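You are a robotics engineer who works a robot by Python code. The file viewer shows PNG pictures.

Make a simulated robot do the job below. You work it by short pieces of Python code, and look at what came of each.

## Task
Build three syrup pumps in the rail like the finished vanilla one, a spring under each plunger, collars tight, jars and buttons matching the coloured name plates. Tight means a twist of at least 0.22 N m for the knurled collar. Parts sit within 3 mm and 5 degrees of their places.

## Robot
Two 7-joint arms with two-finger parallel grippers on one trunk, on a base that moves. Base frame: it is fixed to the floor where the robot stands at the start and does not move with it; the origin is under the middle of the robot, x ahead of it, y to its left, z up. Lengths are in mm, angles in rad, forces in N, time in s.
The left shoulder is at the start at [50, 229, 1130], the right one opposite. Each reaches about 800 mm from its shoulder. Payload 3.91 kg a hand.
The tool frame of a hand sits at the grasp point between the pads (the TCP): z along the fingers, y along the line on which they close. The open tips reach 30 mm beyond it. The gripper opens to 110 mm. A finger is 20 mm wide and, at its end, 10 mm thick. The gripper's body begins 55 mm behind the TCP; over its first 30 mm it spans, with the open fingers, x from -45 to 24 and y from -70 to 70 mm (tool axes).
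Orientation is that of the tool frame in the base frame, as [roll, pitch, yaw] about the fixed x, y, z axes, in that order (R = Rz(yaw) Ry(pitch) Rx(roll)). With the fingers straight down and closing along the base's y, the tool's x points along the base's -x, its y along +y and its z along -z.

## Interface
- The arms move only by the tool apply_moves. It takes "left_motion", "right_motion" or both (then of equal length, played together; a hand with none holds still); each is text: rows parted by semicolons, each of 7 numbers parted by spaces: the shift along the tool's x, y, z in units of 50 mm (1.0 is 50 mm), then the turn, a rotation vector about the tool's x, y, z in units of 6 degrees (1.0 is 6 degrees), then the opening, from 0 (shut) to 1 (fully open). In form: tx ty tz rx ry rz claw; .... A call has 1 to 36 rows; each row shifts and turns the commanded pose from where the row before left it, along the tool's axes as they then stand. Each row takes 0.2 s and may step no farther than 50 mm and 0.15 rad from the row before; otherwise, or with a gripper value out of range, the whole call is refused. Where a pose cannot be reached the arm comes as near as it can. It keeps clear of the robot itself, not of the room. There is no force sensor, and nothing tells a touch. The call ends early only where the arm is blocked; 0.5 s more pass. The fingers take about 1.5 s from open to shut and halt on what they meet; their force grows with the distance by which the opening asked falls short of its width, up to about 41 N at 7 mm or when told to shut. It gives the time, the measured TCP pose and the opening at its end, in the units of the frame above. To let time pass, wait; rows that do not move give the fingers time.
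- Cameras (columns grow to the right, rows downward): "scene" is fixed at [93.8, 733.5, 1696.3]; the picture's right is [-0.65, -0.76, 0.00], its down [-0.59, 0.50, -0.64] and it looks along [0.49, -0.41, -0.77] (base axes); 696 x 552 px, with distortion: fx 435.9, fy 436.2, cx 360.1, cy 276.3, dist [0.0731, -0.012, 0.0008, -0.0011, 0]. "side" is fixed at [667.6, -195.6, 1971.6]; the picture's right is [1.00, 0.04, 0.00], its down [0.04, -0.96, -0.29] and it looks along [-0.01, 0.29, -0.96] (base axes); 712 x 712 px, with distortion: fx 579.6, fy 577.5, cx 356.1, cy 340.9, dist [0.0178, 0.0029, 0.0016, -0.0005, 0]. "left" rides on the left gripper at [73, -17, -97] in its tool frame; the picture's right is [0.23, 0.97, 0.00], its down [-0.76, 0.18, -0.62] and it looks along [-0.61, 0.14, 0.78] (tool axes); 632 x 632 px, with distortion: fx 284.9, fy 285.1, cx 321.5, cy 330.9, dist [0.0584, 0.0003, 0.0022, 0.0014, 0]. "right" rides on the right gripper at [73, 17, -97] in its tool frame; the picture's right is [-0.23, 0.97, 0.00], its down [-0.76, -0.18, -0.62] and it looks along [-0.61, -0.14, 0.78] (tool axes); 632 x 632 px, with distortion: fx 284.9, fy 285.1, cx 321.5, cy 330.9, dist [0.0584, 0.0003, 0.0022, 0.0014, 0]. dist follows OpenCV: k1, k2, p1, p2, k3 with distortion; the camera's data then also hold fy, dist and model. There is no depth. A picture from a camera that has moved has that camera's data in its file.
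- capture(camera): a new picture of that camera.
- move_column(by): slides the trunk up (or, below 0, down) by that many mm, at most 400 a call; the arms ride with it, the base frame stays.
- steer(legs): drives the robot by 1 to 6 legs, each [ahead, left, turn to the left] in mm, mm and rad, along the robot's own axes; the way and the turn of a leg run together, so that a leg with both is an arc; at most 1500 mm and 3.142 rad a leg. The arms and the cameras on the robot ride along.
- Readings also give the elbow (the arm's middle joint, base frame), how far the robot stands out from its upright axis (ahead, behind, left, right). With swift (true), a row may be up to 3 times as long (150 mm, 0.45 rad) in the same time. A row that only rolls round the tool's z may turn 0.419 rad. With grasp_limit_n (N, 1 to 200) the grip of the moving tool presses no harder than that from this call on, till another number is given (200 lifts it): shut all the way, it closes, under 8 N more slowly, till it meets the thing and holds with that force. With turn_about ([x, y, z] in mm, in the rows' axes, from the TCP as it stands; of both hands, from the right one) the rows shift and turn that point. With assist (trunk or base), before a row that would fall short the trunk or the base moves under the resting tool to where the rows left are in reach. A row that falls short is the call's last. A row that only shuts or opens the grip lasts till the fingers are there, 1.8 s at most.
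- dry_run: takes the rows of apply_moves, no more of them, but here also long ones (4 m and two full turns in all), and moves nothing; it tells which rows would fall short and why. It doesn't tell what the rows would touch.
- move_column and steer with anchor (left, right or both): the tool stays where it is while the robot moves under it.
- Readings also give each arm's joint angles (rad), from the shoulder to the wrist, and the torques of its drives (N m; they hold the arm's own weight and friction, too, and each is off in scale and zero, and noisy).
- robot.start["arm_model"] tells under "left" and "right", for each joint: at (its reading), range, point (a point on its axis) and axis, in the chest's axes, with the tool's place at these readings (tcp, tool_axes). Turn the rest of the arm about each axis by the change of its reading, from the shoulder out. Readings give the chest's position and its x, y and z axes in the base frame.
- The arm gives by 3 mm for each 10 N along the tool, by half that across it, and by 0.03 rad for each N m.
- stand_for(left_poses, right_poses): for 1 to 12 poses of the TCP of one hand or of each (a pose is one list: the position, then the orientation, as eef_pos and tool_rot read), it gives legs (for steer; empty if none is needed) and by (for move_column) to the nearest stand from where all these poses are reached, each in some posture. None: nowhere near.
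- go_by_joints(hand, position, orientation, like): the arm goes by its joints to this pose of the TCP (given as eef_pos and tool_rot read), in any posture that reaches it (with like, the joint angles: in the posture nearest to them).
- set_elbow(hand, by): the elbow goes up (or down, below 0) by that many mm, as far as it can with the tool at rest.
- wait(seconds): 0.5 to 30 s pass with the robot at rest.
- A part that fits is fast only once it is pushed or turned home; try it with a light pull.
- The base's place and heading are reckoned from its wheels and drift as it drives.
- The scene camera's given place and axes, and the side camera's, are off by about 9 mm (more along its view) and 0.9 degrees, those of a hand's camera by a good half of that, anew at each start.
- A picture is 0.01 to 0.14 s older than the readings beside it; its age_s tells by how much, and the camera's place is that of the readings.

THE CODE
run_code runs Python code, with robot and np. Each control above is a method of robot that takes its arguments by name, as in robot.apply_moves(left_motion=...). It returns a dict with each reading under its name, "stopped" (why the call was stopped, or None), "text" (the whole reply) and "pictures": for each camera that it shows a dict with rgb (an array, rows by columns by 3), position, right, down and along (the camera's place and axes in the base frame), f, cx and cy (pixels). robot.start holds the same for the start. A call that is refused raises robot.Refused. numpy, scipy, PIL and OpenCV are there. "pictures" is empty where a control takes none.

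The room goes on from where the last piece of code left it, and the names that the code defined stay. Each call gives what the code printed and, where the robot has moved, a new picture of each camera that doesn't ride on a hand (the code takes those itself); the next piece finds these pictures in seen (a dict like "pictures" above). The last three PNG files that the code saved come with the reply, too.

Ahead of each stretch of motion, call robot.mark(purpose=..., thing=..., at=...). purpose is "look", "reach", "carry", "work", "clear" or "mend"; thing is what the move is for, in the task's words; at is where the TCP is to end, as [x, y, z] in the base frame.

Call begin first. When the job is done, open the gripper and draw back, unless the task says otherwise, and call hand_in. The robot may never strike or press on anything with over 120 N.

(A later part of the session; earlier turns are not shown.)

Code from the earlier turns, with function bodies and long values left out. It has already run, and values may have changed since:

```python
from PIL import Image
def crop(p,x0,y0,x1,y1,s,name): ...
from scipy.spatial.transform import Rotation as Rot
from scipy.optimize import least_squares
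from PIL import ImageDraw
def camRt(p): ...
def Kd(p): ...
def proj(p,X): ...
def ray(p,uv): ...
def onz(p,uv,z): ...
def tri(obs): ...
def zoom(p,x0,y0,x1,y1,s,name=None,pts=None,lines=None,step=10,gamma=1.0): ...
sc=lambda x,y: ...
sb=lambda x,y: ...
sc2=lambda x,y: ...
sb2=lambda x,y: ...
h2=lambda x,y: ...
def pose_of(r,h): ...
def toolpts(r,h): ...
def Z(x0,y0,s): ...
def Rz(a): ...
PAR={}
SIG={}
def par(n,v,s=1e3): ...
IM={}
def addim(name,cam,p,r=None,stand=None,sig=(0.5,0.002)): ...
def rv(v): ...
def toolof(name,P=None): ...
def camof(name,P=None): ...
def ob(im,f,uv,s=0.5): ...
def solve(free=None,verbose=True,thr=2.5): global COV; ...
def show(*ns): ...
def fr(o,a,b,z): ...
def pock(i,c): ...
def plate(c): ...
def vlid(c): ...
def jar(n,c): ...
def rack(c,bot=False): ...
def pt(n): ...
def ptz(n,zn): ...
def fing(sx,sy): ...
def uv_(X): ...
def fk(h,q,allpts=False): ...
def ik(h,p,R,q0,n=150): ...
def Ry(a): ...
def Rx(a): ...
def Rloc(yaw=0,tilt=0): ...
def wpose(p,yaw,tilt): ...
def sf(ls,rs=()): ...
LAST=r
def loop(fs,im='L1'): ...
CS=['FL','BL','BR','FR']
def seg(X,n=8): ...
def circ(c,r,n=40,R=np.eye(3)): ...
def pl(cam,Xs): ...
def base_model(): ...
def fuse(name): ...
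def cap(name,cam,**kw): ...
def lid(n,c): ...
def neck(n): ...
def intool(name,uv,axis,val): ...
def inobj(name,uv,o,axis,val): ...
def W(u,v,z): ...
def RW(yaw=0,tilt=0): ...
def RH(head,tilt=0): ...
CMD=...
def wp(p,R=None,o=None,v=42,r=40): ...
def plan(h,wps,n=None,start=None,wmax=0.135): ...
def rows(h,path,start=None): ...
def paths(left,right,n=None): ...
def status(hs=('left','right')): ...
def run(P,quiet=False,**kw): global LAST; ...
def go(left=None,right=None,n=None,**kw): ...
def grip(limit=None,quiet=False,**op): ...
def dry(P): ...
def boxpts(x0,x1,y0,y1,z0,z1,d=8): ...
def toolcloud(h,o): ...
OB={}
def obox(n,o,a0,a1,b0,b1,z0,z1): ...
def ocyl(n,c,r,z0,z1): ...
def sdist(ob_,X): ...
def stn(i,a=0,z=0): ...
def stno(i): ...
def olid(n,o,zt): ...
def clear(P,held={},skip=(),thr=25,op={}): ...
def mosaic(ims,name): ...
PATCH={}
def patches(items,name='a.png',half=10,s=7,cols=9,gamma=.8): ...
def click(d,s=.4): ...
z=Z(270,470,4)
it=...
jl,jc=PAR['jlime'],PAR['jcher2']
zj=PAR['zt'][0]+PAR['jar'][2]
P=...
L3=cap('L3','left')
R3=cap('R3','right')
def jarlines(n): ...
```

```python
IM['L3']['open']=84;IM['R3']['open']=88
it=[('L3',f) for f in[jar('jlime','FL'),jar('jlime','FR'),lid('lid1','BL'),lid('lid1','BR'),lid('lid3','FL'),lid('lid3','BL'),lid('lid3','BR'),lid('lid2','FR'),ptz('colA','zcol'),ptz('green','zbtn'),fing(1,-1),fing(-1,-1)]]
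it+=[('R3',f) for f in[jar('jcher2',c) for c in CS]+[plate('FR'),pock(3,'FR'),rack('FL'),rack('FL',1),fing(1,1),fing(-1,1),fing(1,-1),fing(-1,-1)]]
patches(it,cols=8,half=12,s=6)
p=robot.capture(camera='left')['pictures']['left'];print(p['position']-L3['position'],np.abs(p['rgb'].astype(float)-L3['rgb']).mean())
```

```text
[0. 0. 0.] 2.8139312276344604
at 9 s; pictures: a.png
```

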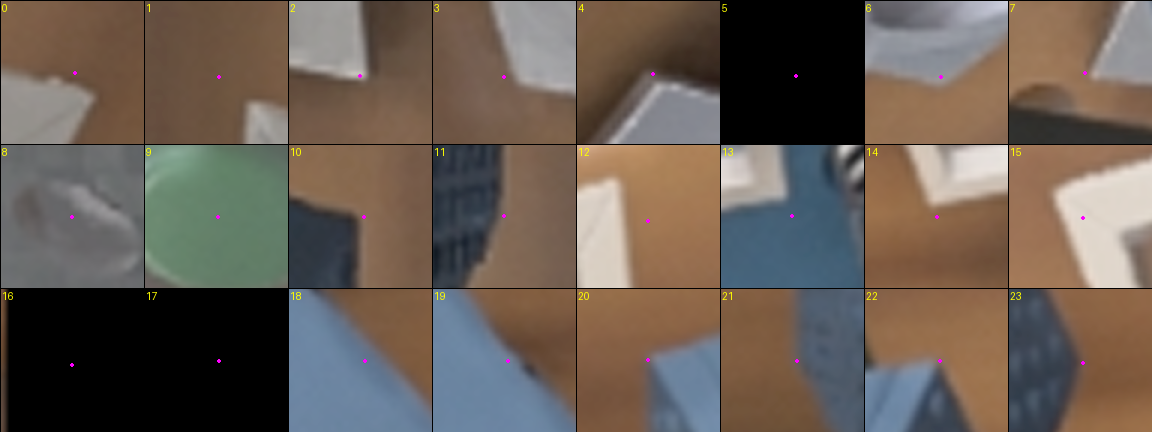

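```python
click({0:(95,97),1:(247,101),2:(368,80),3:(520,85),4:(660,81),6:(944,85),7:(1090,78),10:(358,215),11:(501,214),12:(619,179),13:(788,198),14:(930,207),15:(1054,190),20:(649,358),22:(939,359),23:(1082,362)})
for n in SIG:
    if n[:2]=='n_': SIG[n]=np.array([1.0]*3+[.003]*3)
def cap(name,cam,**kw):
    p=robot.capture(camera=cam)['pictures'][cam];addim(name,cam,p,LAST,sig=(1.2,.003),**kw);IM[name]['r']={k:v for k,v in LAST.items() if k!='pictures'}
    if cam in('left','right'): fuse(name);IM[name]['cmd']=[np.copy(a) for a in CMD[cam]]
    return p
solve();show('c_left','c_right','zt','rail','jar','fing','jlime','jcher2',*[n for n in PAR if n[:2]=='n_'])
for n,h in(('L3','left'),('R3','right')):
    tp,tR=toolof(n);print(h,'true-cmd',uv_(tp-CMD[h][0]),1000*uv_(Rot.from_matrix(tR@CMD[h][1].T).as_rotvec()))
print(LAST['robot x, y, heading'])
```

```text
rms 0.43 n 278
  out 0 T0 [326.2 256.2] [ 0.6 -1.2]
  out 35 S0 [389.6 352.1] [-0.1  1.4]
  out 188 R1 [261.3 201.3] [ 1.3 -0.5]
  out 232 R2 [ -2.1 118.4] [ 3.8 -1.5]
c_left [-3.9959, 0.3595, 1.782, -0.0033, -0.0043, 0.0002] +- [0.51, 0.32, 1.0, 0.0, 0.0, 0.0]
c_right [-0.01, -1.9334, -4.1515, 0.0095, -0.0016, 0.0002] +- [0.56, 0.36, 1.03, 0.0, 0.0, 0.0]
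zt [779.25] +- [1.37]
rail [551.77, 224.91, 20.88] +- [0.59, 0.47, 0.07]
jar [65.55, 30.43, 119.3] +- [0.15, 0.09, 0.9]
fing [9.65, 0.75, 30.07] +- [0.08, 0.31, 0.67]
jlime [477.45, 596.21, -73.88] +- [0.64, 0.62, 0.11]
jcher2 [611.76, -216.39, 24.34] +- [0.79, 0.71, 0.15]
n_L0 [-0.0201, 0.2555, 0.8705, 0.0007, 0.0018, -0.0002] +- [0.85, 0.83, 0.75, 0.0, 0.0, 0.0]
n_R0 [0.0404, -0.1744, -0.417, -0.0005, -0.0004, 0.0004] +- [0.85, 0.84, 0.78, 0.0, 0.0, 0.0]
n_L1 [0.5593, -0.0664, -0.6925, 0.0, -0.0002, -0.0003] +- [0.56, 0.66, 0.52, 0.0, 0.0, 0.0]
n_R1 [-0.1708, -0.5866, 0.9882, 0.0013, 0.0009, -0.0011] +- [0.65, 0.61, 0.54, 0.0, 0.0, 0.0]
n_L2 [-0.0008, -0.0118, -0.4703, -0.0011, -0.0009, -0.0003] +- [0.58, 0.65, 0.48, 0.0, 0.0, 0.0]
n_R2 [-0.4487, -0.3672, 0.003, -0.0003, -0.0015, -0.0005] +- [0.6, 0.64, 0.54, 0.0, 0.0, 0.0]
n_L3 [-1.099, 0.0923, -0.4091, -0.0006, 0.0002, 0.0006] +- [0.57, 0.65, 0.48, 0.0, 0.0, 0.0]
n_R3 [1.1824, 0.9465, 0.1895, 0.0004, 0.001, -0.0038] +- [0.66, 0.71, 0.51, 0.0, 0.0, 0.0]
left true-cmd [-0.2  0.5 -0.9] [ 0.3  2.  -1.6]
right true-cmd [0.  1.5 0.3] [-3.4  0.2 -0.7]
[224.0, 123.9, 0.36]
at 9 s; pictures: none, as the robot has not moved
```

```python
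jc=PAR['jcher2']
robot.mark(purpose="reach",thing="cherry jar and lime jar",at=fr(jc,0,0,904.5).tolist())
go(right=[wp(fr(jc,0,0,904.5)-W(0,1,0),RH(jc[2]),80,v=25)],quiet=True)
grip(25,left=0,right=0)
L4=cap('L4','left');R4=cap('R4','right')
mosaic([zoom(L4,170,60,520,430,1.8,step=50,lines=pl(camof('L4'),jarlines('jlime'))),zoom(R4,130,60,480,430,1.8,step=50,lines=pl(camof('R4'),jarlines('jcher2')))],'a.png')
```

```text
t 11.2 rows 1 chest [ 252.    32.2 1175.9]
left uvz [660.5 385.2 904.3] err [ 1.3 -0.3 -0.1] mrad [ 0.1  1.6 -1.2] open 59.7 q [1.4, 1.26, -1.64, 1.91, 1.44, -1.37, -0.99] tq [9.71, 0.98, 6.04, -0.63, -0.29, 0.09, 0.01]
right uvz [ 493.3 -422.2  904.6] err [-0.3  0.   0.1] mrad [-4.5 -2.3 -1.1] open 60.0 q [1.38, 1.9, -1.73, 2.22, -1.74, 1.26, -2.87] tq [2.71, 2.82, 6.17, 0.22, 0.04, -0.01, -0.05]
at 11 s; pictures: scene, side, a.png
```

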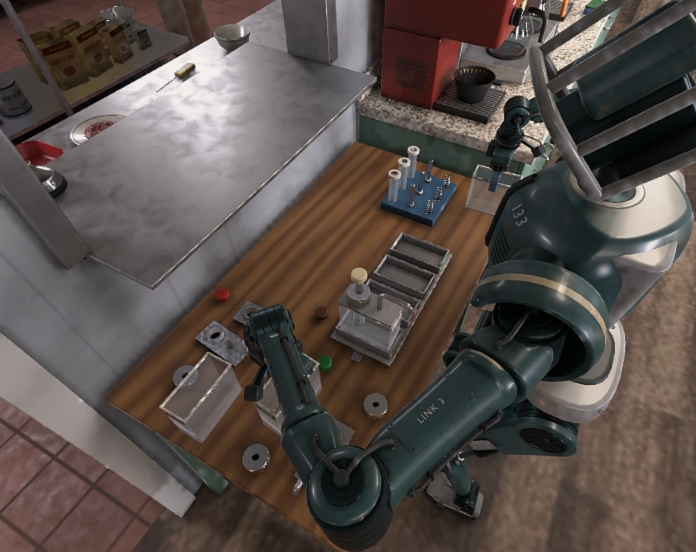

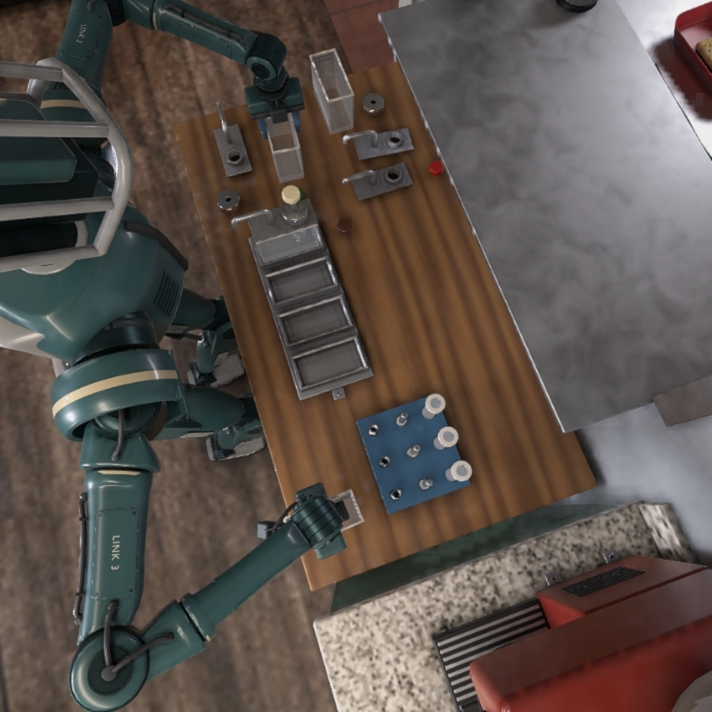

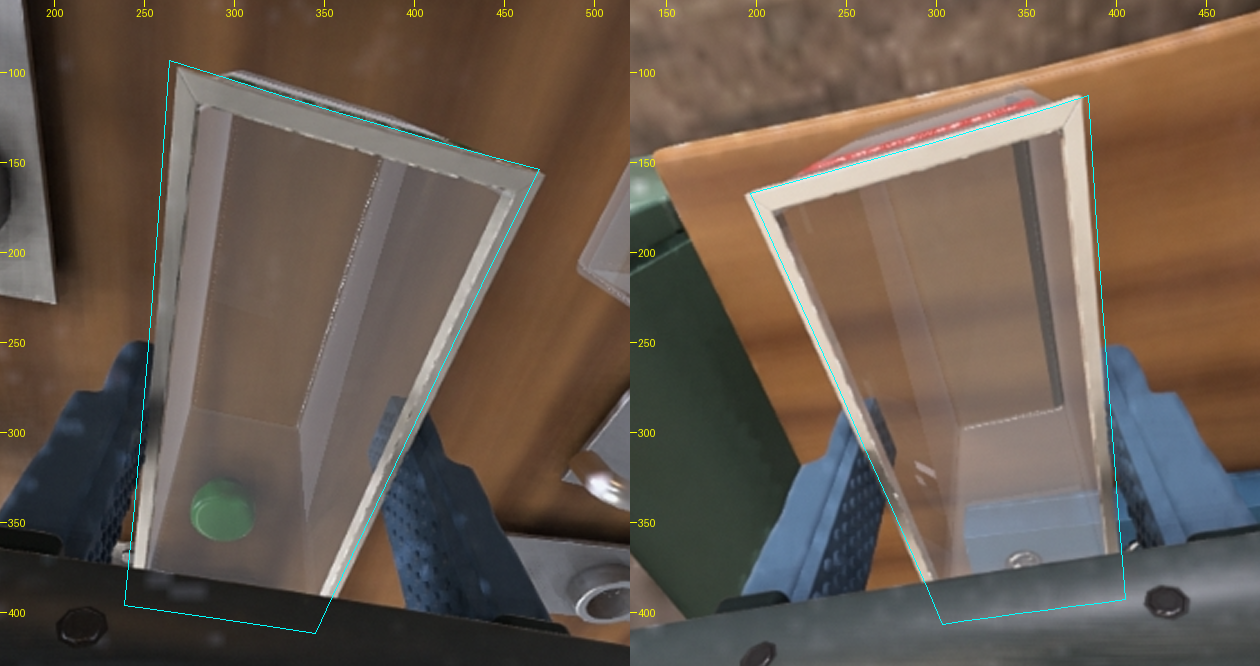

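```python
JH=boxpts(-66,66,-30,30,6,125.5,10)
hr=PAR['rail'][2]
del OB['jcher']
P=paths(None,[wp(fr(jc,0,0,975),r=35,v=30),wp(W(535,-240,985),RH(hr),r=80),wp(stn(1,-5,975),RH(hr),r=20),wp(stn(1,0,953),RH(hr),v=20)])
clear(P,held={'right':JH},op={'right':60})
robot.mark(purpose="carry",thing="cherry jar",at=stn(1,0,914).tolist())
run(P)
R5=cap('R5','right')
def heldjar(im,dz=6.0):
    tp,tR=toolof(im);return [seg(np.array([[66,30,z],[66,-30,z],[-66,-30,z],[-66,30,z],[66,30,z]],float)*[k,k2,1]@tR.T+tp) for z,k,k2 in((dz,1,1),(dz+119.5,64.5/66,28.5/30))]
zoom(R5,100,40,560,400,2.6,'a.png',step=20,lines=pl(camof('R5'),base_model()[:6]+heldjar('R5')))
```

```text
right 17 rows; ik err 0.0 joint margin 0.04 q end [1.46, 0.2, -1.57, 1.88, -1.68, 1.58, -1.47] [(7.7, 'table', 'held', 0), (10.8, 'btn0', 'body', 16), (11.5, 'rail', 'held', 16)]
t 15.0 rows 17 chest [ 253.1   33.4 1177. ]
right uvz [595.7  61.4 951.1] err [-0.2  1.2 -1.9] mrad [1.6 2.  0.2] open 59.9 q [1.47, 0.2, -1.59, 1.88, -1.67, 1.56, -1.46] tq [12.47, 0.31, 7.84, 0.23, 0.06, -0.06, -0.05]
at 15 s; pictures: scene, side, a.png
```

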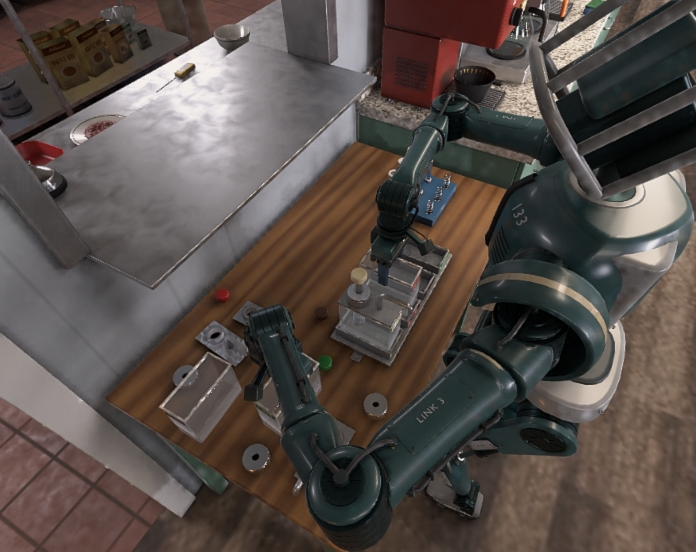

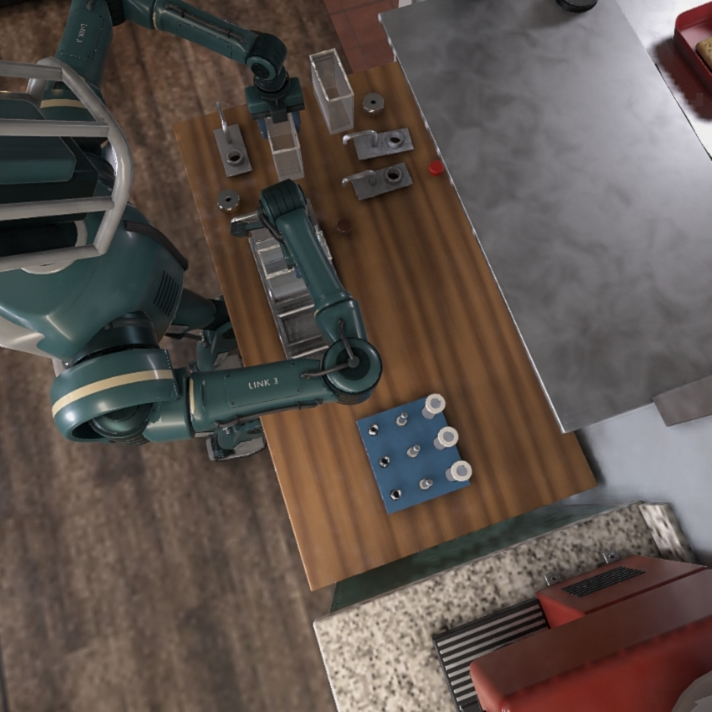

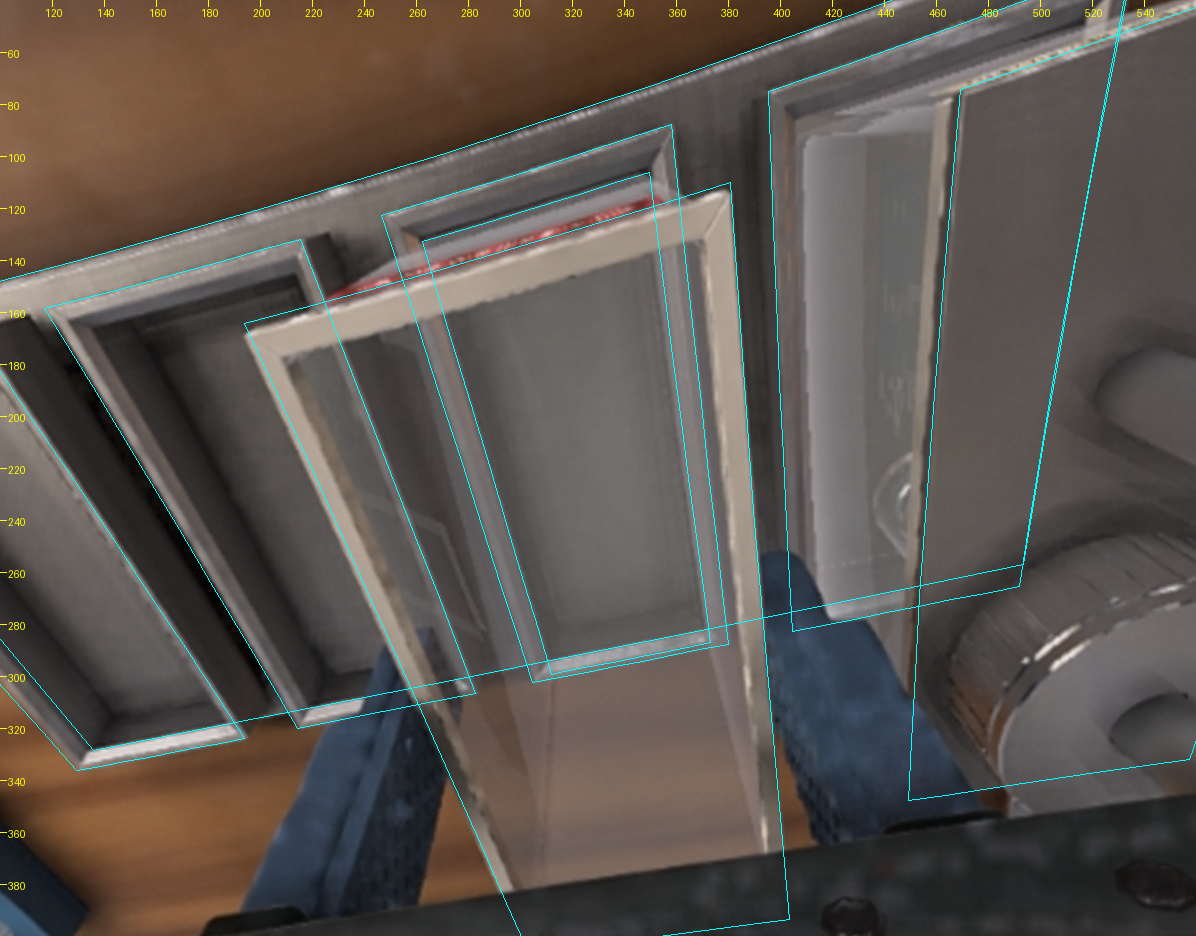

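```python
go(right=[wp(stn(1,-.5,935)-W(0,.7,0),v=15,r=0),wp(stn(1,-.5,913.5)-W(0,.7,0),v=10)])
R6=cap('R6','right')
zoom(R6,100,40,632,400,2.0,'a.png',step=20,lines=pl(camof('R6'),base_model()[:6]+[seg([fr(stno(1),a,b,908.5) for a,b in((-66,30),(-66,-30),(66,-30),(66,30),(-66,30))])]))
```

```text
t 16.1 rows 4 chest [ 252.6   33.3 1177.2]
right uvz [594.9  61.8 916.9] err [-0.5  2.3  3.4] mrad [0.6 2.  0.2] open 60.0 q [1.41, 0.2, -1.65, 1.86, -1.75, 1.51, -1.47] tq [9.59, -0.39, 5.05, 0.11, -0.17, -0.62, 0.02]
at 16 s; pictures: scene, side, a.png
```

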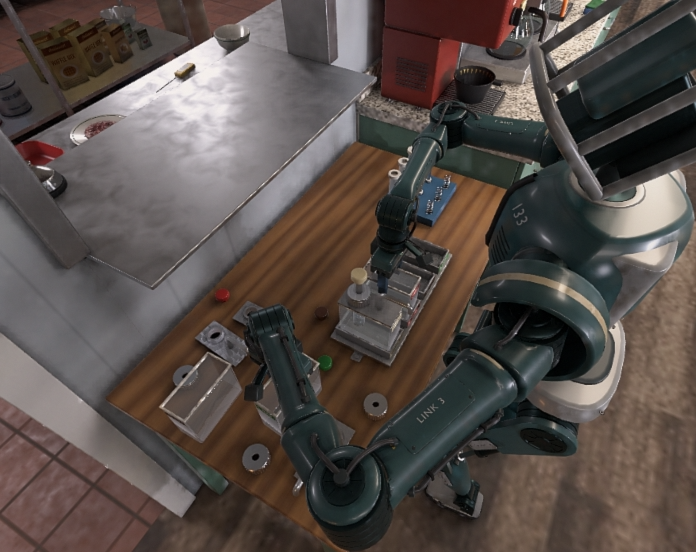

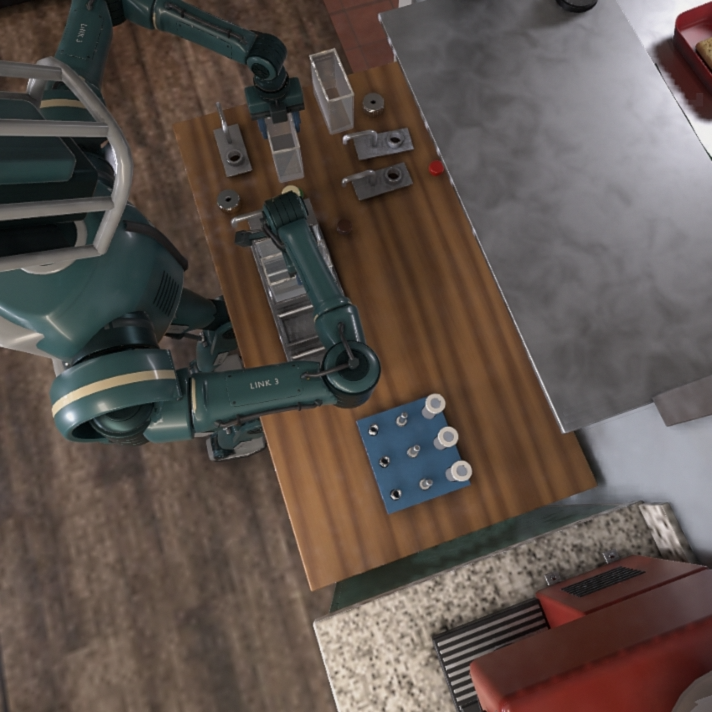

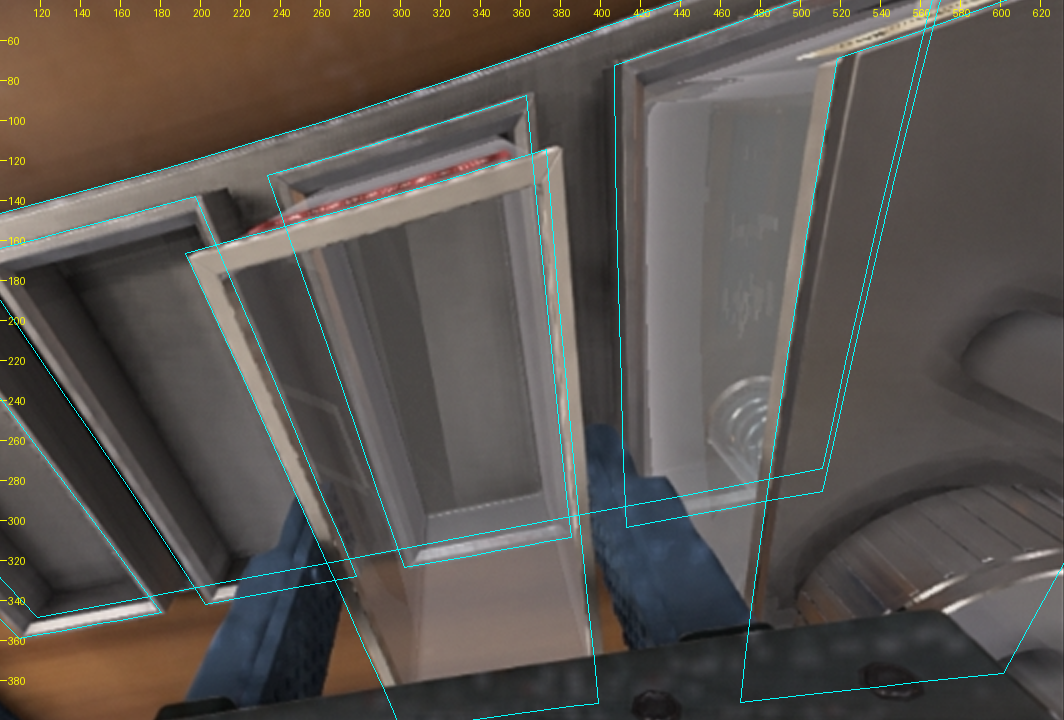

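```python
def armarm(P,held={}):
    cp=np.array(LAST['chest position']);cR=np.array(LAST['chest axes']).T;q={h:np.array(LAST[h+'_joint angles']) for h in CMD};N=len(next(iter(P.values())));best=(1e9,0)
    from scipy.spatial import cKDTree
    for k in range(N):
        G={};A={}
        for h in CMD:
            p,R,o=P[h][k] if h in P else CMD[h]
            q[h],e,pts=ik(h,cR.T@(p-cp),cR.T@R,q[h],40);pts=pts@cR.T+cp
            G[h]=np.vstack(list(toolcloud(h,max(o,40)).values())+([held[h]] if h in held else []))@R.T+p;A[h]=np.vstack([np.linspace(pts[1],pts[3],12),np.linspace(pts[3],pts[5],12)])
        f=lambda a,b:cKDTree(a).query(b)[0].min()
        d=min(f(G['left'],G['right']),f(G['left'],A['right'])-60,f(G['right'],A['left'])-60,f(A['left'],A['right'])-120)
        best=min(best,(round(float(d)),k))
    print('arm-arm',best)
robot.mark(purpose="clear",thing="cherry jar",at=stn(1,0,990).tolist())
go(right=[wp(CMD['right'][0]+[0,0,2.5],o=0)],quiet=True) if False else None
grip(right=78,quiet=True)
obox('jar1',stno(1),-66,66,-30,30,791,911);OB.pop('jlime',None)
cy=lambda i:np.array([*PAR[f'cyl{i}'],0])
UP=np.array([0,0,1.])
P=paths([wp(fr(jl,0,0,985),r=35,v=30),wp(W(755,240,1005),RH(hr-50),r=80),wp(W(765,30,1000),RH(hr),r=80),wp(stn(3,70,985),r=50),wp(stn(3,0,975),r=20),wp(stn(3,0,955),v=20)],
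        [wp(stn(1,0,985),r=30),wp(W(700,-260,1010),RW(-15),60,r=60),wp(cy(2)+965*UP,RW(-15),58)])
NR=len(P['left']);pr=plan('right',[wp(stn(1,0,985),r=30),wp(W(700,-260,1010),RW(-15),60,r=60),wp(cy(2)+965*UP,RW(-15),58)]);P['right']=pr+[pr[-1]]*(NR-len(pr))
clear(P,held={'left':JH},op={'left':60});armarm(P,{'left':JH})
```

```text
left 24 rows; ik err 0.0 joint margin 0.16 q end [1.51, -0.24, -1.62, 1.41, 1.52, -1.53, 1.65] [(7.7, 'table', 'held', 0), (13.5, 'rail', 'held', 23), (13.7, 'jar1', 'held', 16), (22.4, 'lid2_spout', 'held', 6), (23.5, 'jar0', 'held', 11), (23.5, 'vlid', 'held', 11)]
right 24 rows; ik err 0.0 joint margin 0.32 q end [1.48, 1.1, -1.51, 1.31, -1.61, 1.54, -2.68] [(8.4, 'jar1', 'finger', 0), (10.0, 'btn0', 'body', 1), (14.5, 'vlid', 'finger', 0), (16.3, 'jar0', 'finger', 0), (21.5, 'col0', 'finger', 1), (21.7, 'vlid_spout', 'body', 0)]
arm-arm (127, 22)
at 17 s; pictures: scene, side
```

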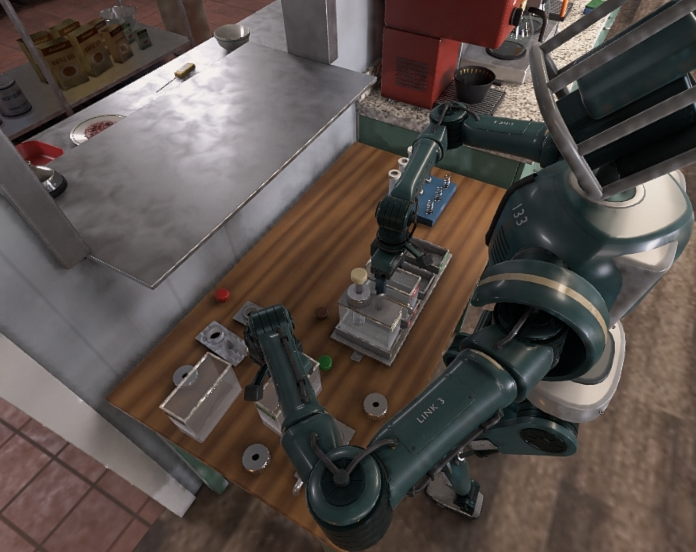

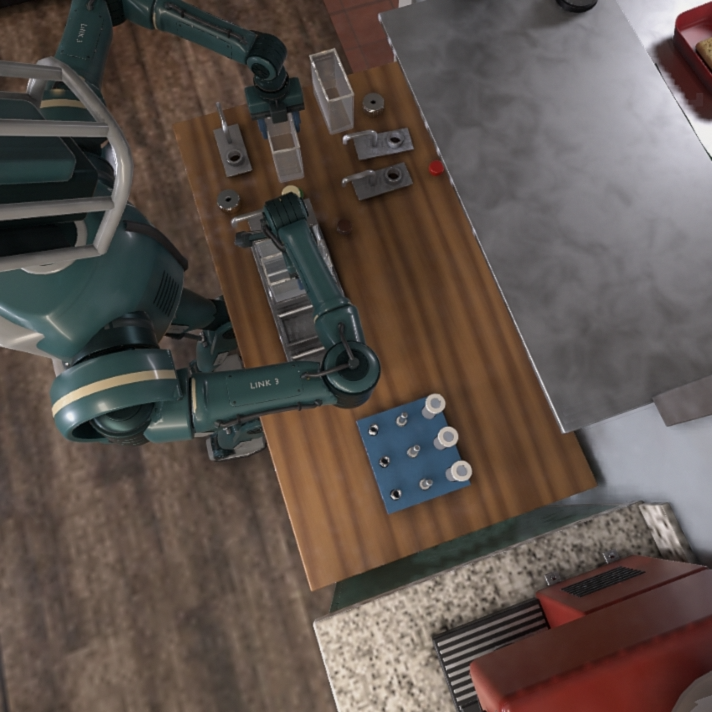

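```python
def both(left,right,delay=None):
    P={'left':plan('left',left),'right':plan('right',right)}
    if delay:
        for h,d in delay.items(): P[h]=[tuple(CMD[h])]*d+P[h]
    N=max(len(p) for p in P.values());return {h:p+[p[-1]]*(N-len(p)) for h,p in P.items()}
P=both([wp(fr(jl,0,0,995),r=35,v=30),wp(W(760,245,1015),RH(hr-50),r=80),wp(W(770,-20,1000),RH(hr),r=70),wp(stn(3,70,985),r=50),wp(stn(3,0,975),r=20),wp(stn(3,0,955),v=20)],
       [wp(stn(1,0,985),r=30),wp(W(700,-260,1010),RW(-15),60,r=60),wp(cy(2)+965*UP,RW(-15),58)])
clear({'left':P['left']},held={'left':JH},op={'left':60})
robot.mark(purpose="carry",thing="lime jar",at=stn(3,0,916).tolist())
run(P)
L5=cap('L5','left');R7=cap('R7','right')
def stjar(i,z=911): return seg([fr(stno(i),a,b,z) for a,b in((-66,30),(-66,-30),(66,-30),(66,30),(-66,30))])
zoom(L5,140,40,632,400,2.4,'a.png',step=20,lines=pl(camof('L5'),base_model()[:5]+heldjar('L5')+[stjar(1)]))
```

```text
left 23 rows; ik err 0.0 joint margin 0.16 q end [1.52, -0.24, -1.62, 1.41, 1.52, -1.53, 1.65] [(7.9, 'table', 'held', 0), (13.5, 'rail', 'held', 22)]
t 21.9 rows 23 chest [ 253.7   32.1 1175.5]
left uvz [ 595.5 -132.7  954.6] err [ 0.1 -1.  -0.4] mrad [-0.6  1.   0.2] open 59.6 q [1.5, -0.24, -1.6, 1.41, 1.5, -1.55, 1.65] tq [13.08, -0.15, 6.73, -0.7, -0.24, 0.23, -0.06]
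right uvz [ 754.7 -423.2  964.4] err [ 0.2  1.1 -0.6] mrad [ 4.2  2.  -3.1] open 57.8 q [1.51, 1.1, -1.54, 1.3, -1.59, 1.54, -2.68] tq [11.92, 1.38, 6.94, -0.26, 0.0, 0.0, -0.02]
at 22 s; pictures: scene, side, a.png
```

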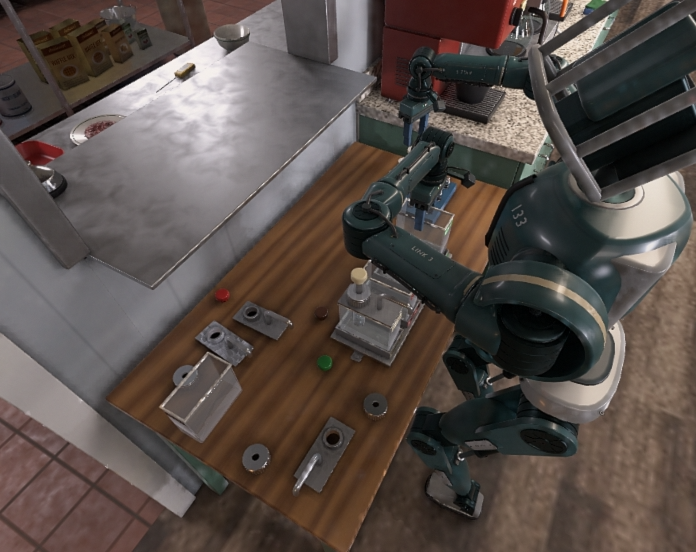

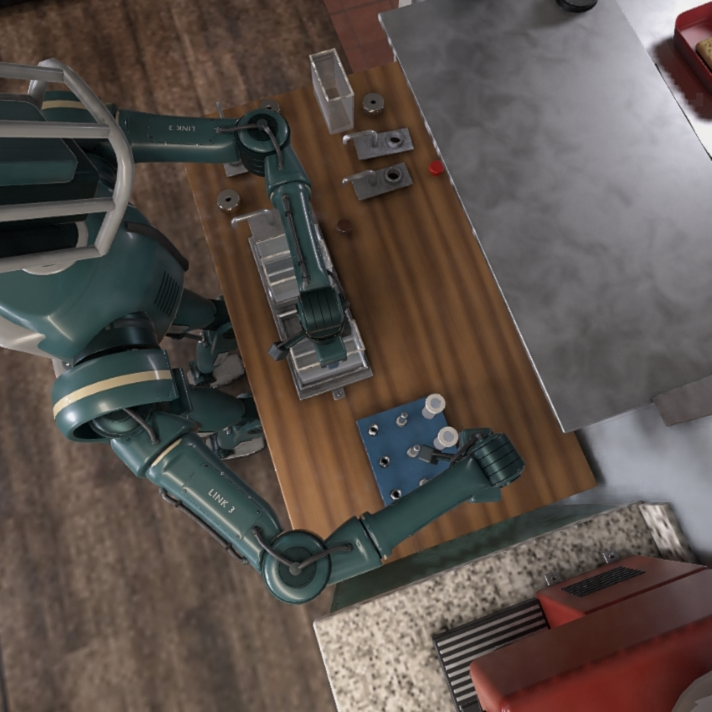

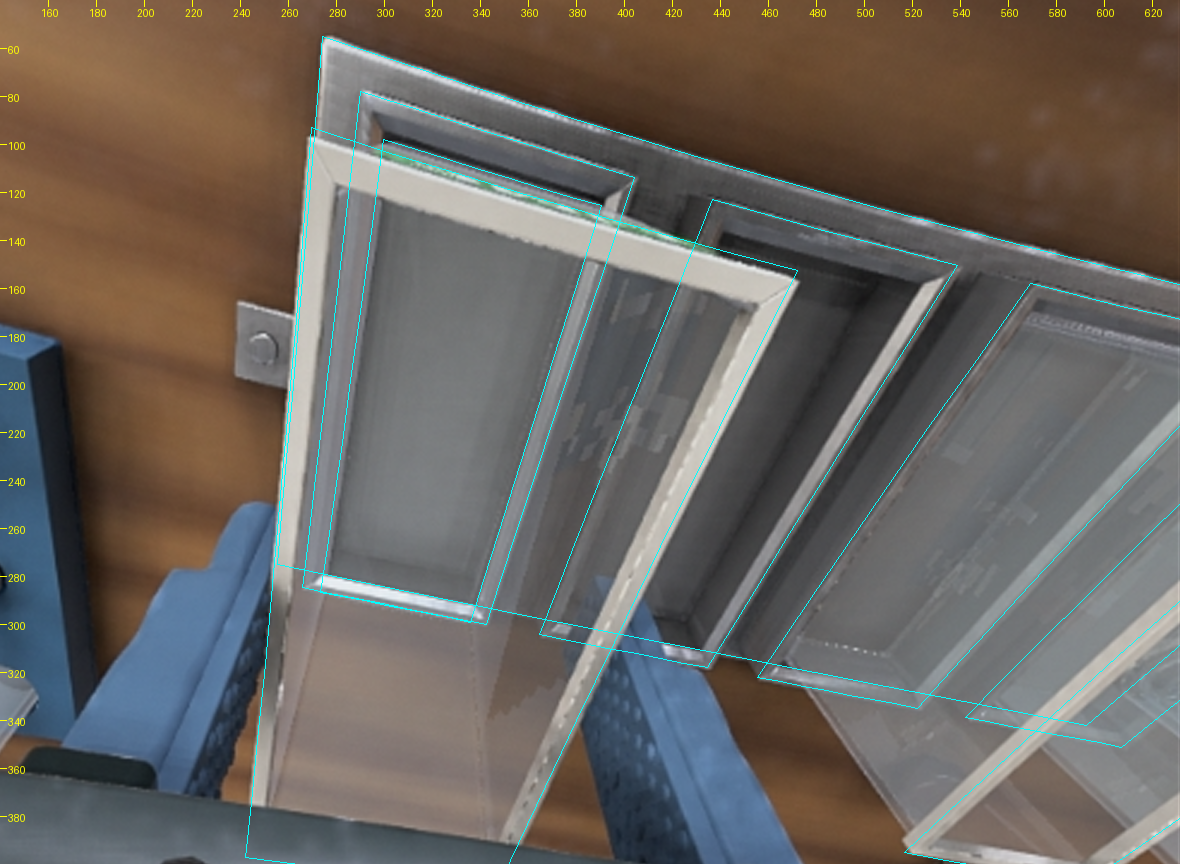

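```python
go(left=[wp(stn(3,-.7,935)+W(0,.7,0),v=15,r=0),wp(stn(3,-.7,915)+W(0,.7,0),v=10)])
assert LAST['left_eef_pos'][2]<919
robot.mark(purpose="clear",thing="lime jar",at=stn(3,0,985).tolist())
grip(left=78,quiet=True);obox('jar3',stno(3),-66,66,-30,30,791,911)
jh=PAR['jchoc']
P=paths([wp(stn(3,0,985),r=35),wp(W(690,120,1075),RH(hr-25),r=100),wp(W(775,440,1000),RH(jh[2]),88,r=50),wp(fr(jh,0,0,950),RH(jh[2]),88,v=25)],None)
clear(P)
robot.mark(purpose="reach",thing="chocolate jar",at=fr(jh,0,0,904.5).tolist())
```

```text
t 23.1 rows 4 chest [ 251.7   33.5 1178.4]
left uvz [ 595.5 -130.8  916.5] err [0.8 0.3 1.5] mrad [-1.6  1.   0.2] open 59.6 q [1.43, -0.24, -1.67, 1.39, 1.45, -1.48, 1.64] tq [11.73, -1.48, 4.78, -0.77, -0.34, 0.28, 0.03]
left 21 rows; ik err 0.0 joint margin 0.17 q end [1.44, 0.93, -1.47, 1.07, 1.5, -1.53, -1.43] [(8.4, 'jar3', 'finger', 0), (15.8, 'shelf', 'body', 20)]
at 24 s; pictures: scene, side
```

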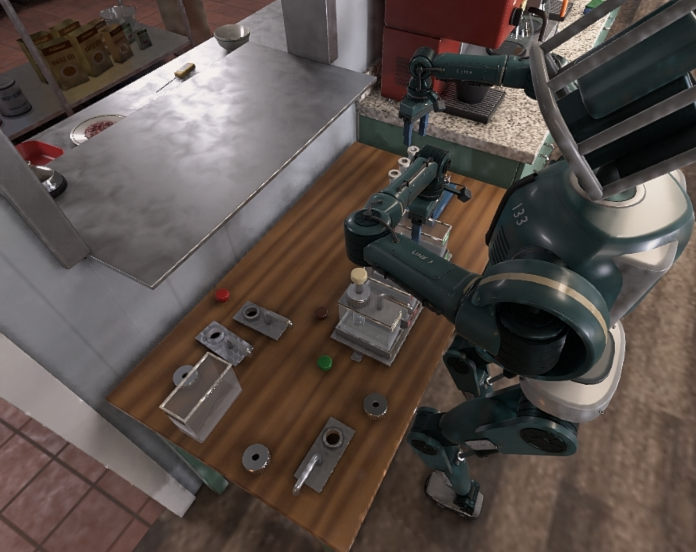

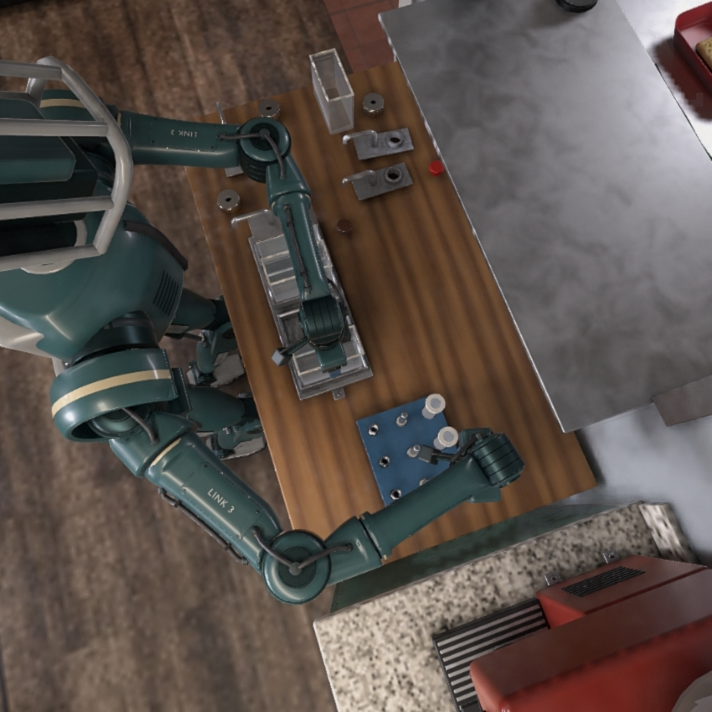

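```python
run(P)
L6=cap('L6','left')
zoom(L6,100,40,632,420,2.2,'a.png',step=20,lines=pl(camof('L6'),jarlines('jchoc')+[seg(loop([lid(n,c) for c in CS])) for n in('lid2','lid3')]+[circ([*PAR['colC'],PAR['zcol'][0]],25),circ([*PAR['red'],PAR['zbtn'][0]],17)]))
```

```text
t 28.6 rows 21 chest [ 251.3   33.6 1177.7]
left uvz [806.7 473.4 948.1] err [ 1.4  0.3 -1.9] mrad [-4.   3.6  1.8] open 87.8 q [1.42, 0.92, -1.44, 1.05, 1.49, -1.54, -1.44] tq [14.15, 1.05, 5.25, -0.79, -0.34, 0.26, 0.01]
at 29 s; pictures: scene, side, a.png
```

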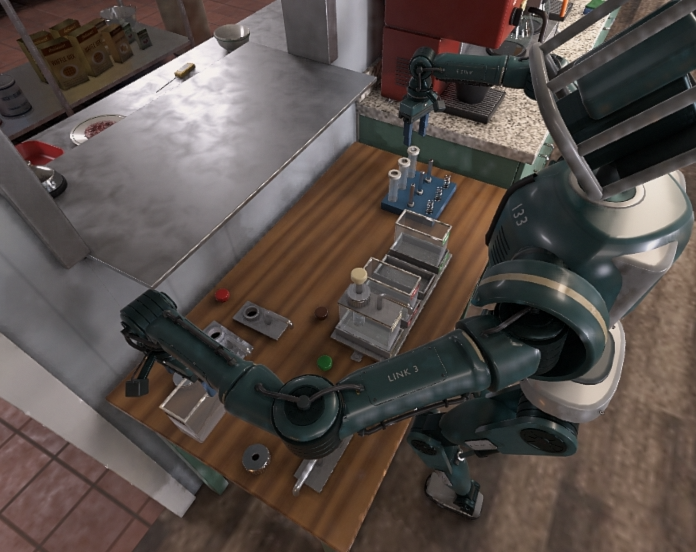

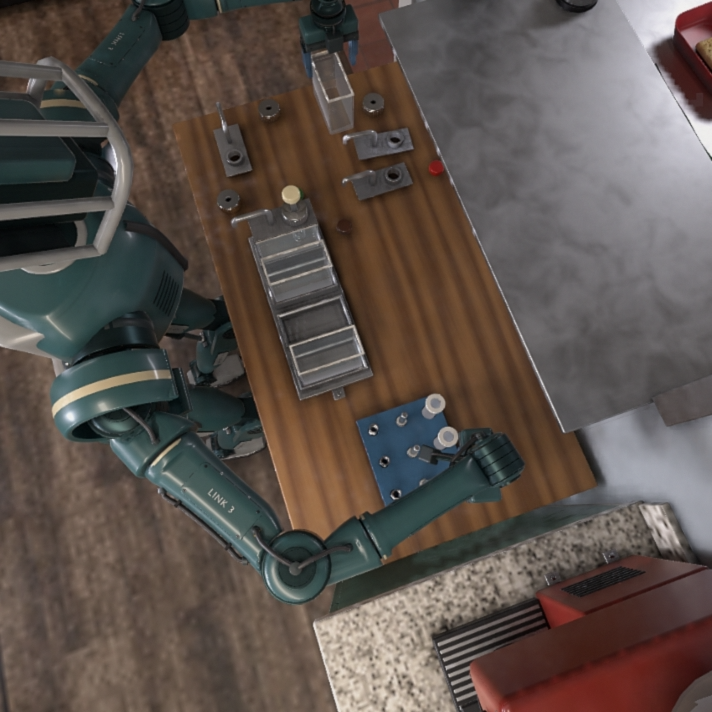

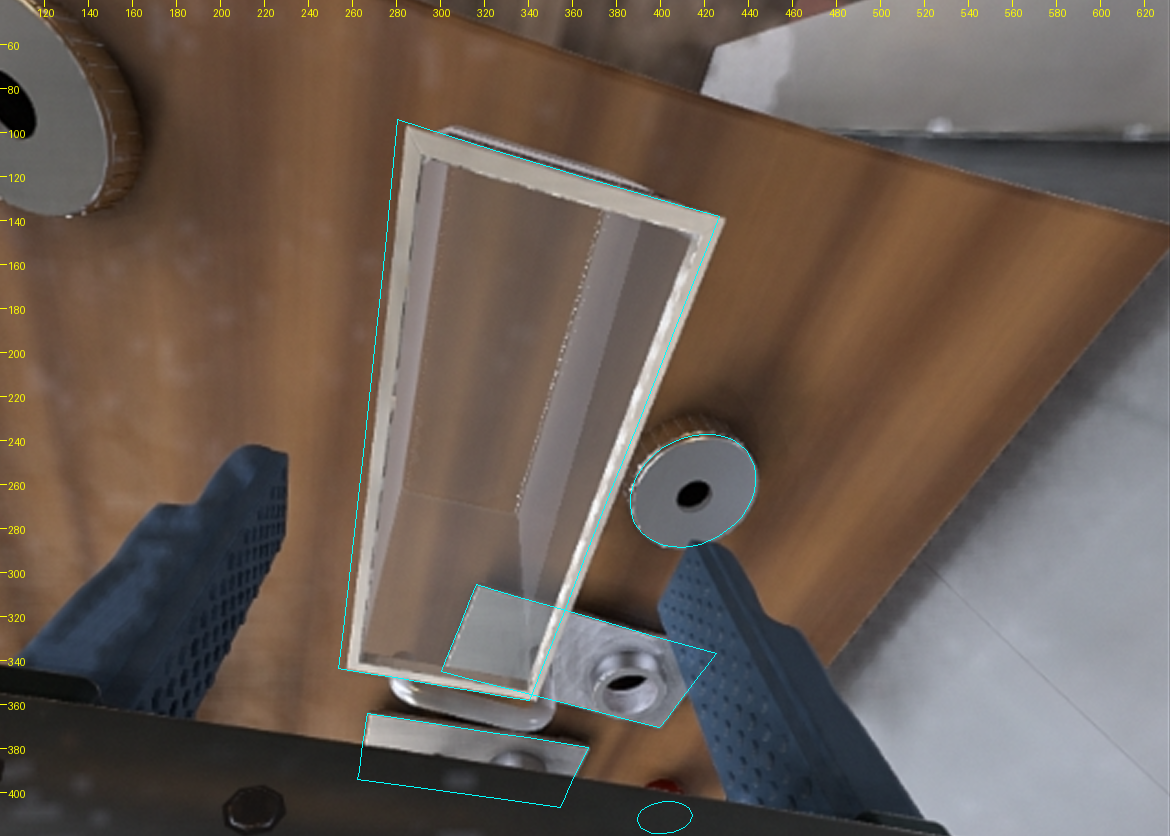

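```python
def fitplanar(name,pts,o0):
    """pts: list of ((a,b,z),(u,v)); returns planar pose in the picture's own (reading) frame"""
    cam=camof(name)
    f=lambda o:(proj(cam,[fr(o,*q) for q,_ in pts])-np.array([uv for _,uv in pts])).ravel()
    s=least_squares(f,np.array(o0,float));print('fit',s.x,uv_([*s.x[:2],0])[:2],'res',np.abs(s.fun).max().round(1));return s.x
def corr(name):
    """what to add to a place seen in that picture to get the command"""
    return IM[name]['cmd'][0]-toolof(name)[0]
z=Z(100,40,2.2)
o=fitplanar('L6',[((-66,-30,899),z(406,125)),((-66,30,899),z(726,218)),((66,30,899),z(536,703)),((66,-30,899),z(346,669))],jh)
c=corr('L6');c[2]=0
go(left=[wp(fr(o,0,0,905.5)+c,RH(o[2]),82,v=25)],quiet=True)
grip(25,left=0)
assert 57<LAST['left_opening']<62
zg=LAST['left_eef_pos'][2];OB.pop('jchoc',None)
p0=CMD['left'][0]
P=paths([wp(p0+W(-12,0,80),r=30,v=30),wp(W(760,260,1015),RH(hr-50),r=80),wp(W(765,10,1000),RH(hr),r=45),wp(stn(2,110,985),r=40),wp(stn(2,0,978),r=20),wp(stn(2,0,955),v=20)],None)
clear(P,held={'left':JH},op={'left':60})
```

```text
fit [584.1 730.5 -68.8] [807.1 472.7] res 1.9
t 31.0 rows 1 chest [ 252.8   33.2 1174.7]
left uvz [806.1 472.7 903.7] err [ 0.4  0.4 -1.8] mrad [-2.   3.6 -2.4] open 59.8 q [1.37, 0.9, -1.49, 1.02, 1.51, -1.44, -1.44] tq [14.55, 1.95, 5.19, -0.4, -0.27, 0.25, 0.0]
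left 21 rows; ik err 0.0 joint margin 0.33 q end [1.44, 0.08, -1.55, 1.77, 1.45, -1.61, 1.69] [(9.2, 'table', 'held', 0), (13.5, 'rail', 'held', 20), (13.9, 'jar1', 'held', 15), (16.4, 'shelf', 'body', 0), (19.6, 'lid3_spout', 'held', 4)]
at 31 s; pictures: scene, side
```

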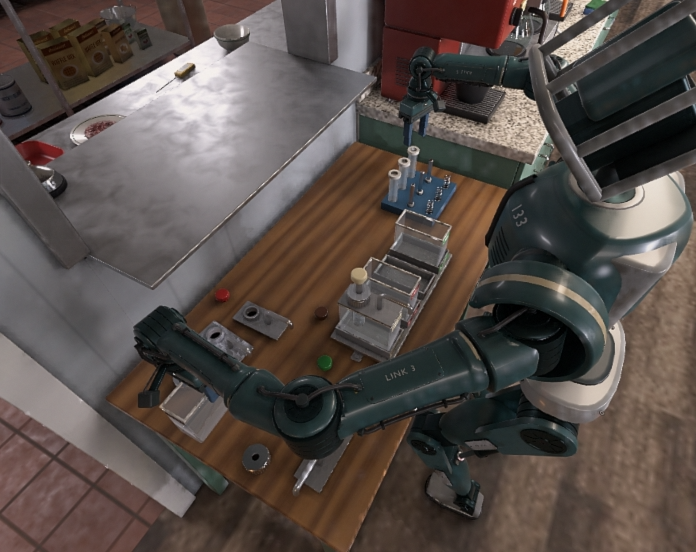

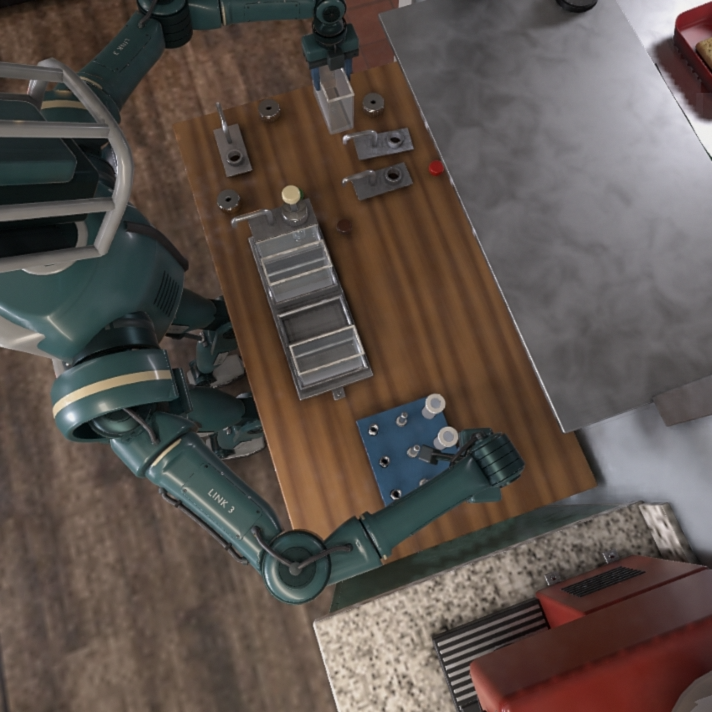

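```python
P=paths([wp(p0+W(-12,0,90),r=30,v=30),wp(W(760,260,1020),RH(hr-50),r=80),wp(W(772,-25,1000),RH(hr),r=50),wp(stn(2,110,985),r=40,v=32),wp(stn(2,0,978),r=20,v=32),wp(stn(2,0,955),v=20)],None)
clear(P,held={'left':JH},op={'left':60})
robot.mark(purpose="carry",thing="chocolate jar",at=stn(2,0,916).tolist())
run(P)
L7=cap('L7','left')
zoom(L7,40,40,632,400,2.0,'a.png',step=20,lines=pl(camof('L7'),base_model()[:5]+heldjar('L7',5.3)+[stjar(1),stjar(3)]))
```

```text
left 23 rows; ik err 0.0 joint margin 0.32 q end [1.44, 0.08, -1.55, 1.77, 1.45, -1.61, 1.69] [(8.9, 'table', 'held', 0), (13.5, 'rail', 'held', 22), (16.3, 'shelf', 'body', 0)]
t 36.0 rows 23 chest [ 252.5   33.1 1179.8]
left uvz [596.2 -35.2 953.3] err [ 0.6  0.6 -1.7] mrad [-1.6  3.  -1.8] open 59.7 q [1.42, 0.08, -1.54, 1.76, 1.42, -1.62, 1.68] tq [13.1, -0.48, 6.8, -0.27, -0.2, 0.23, -0.04]
at 36 s; pictures: scene, side, a.png
```

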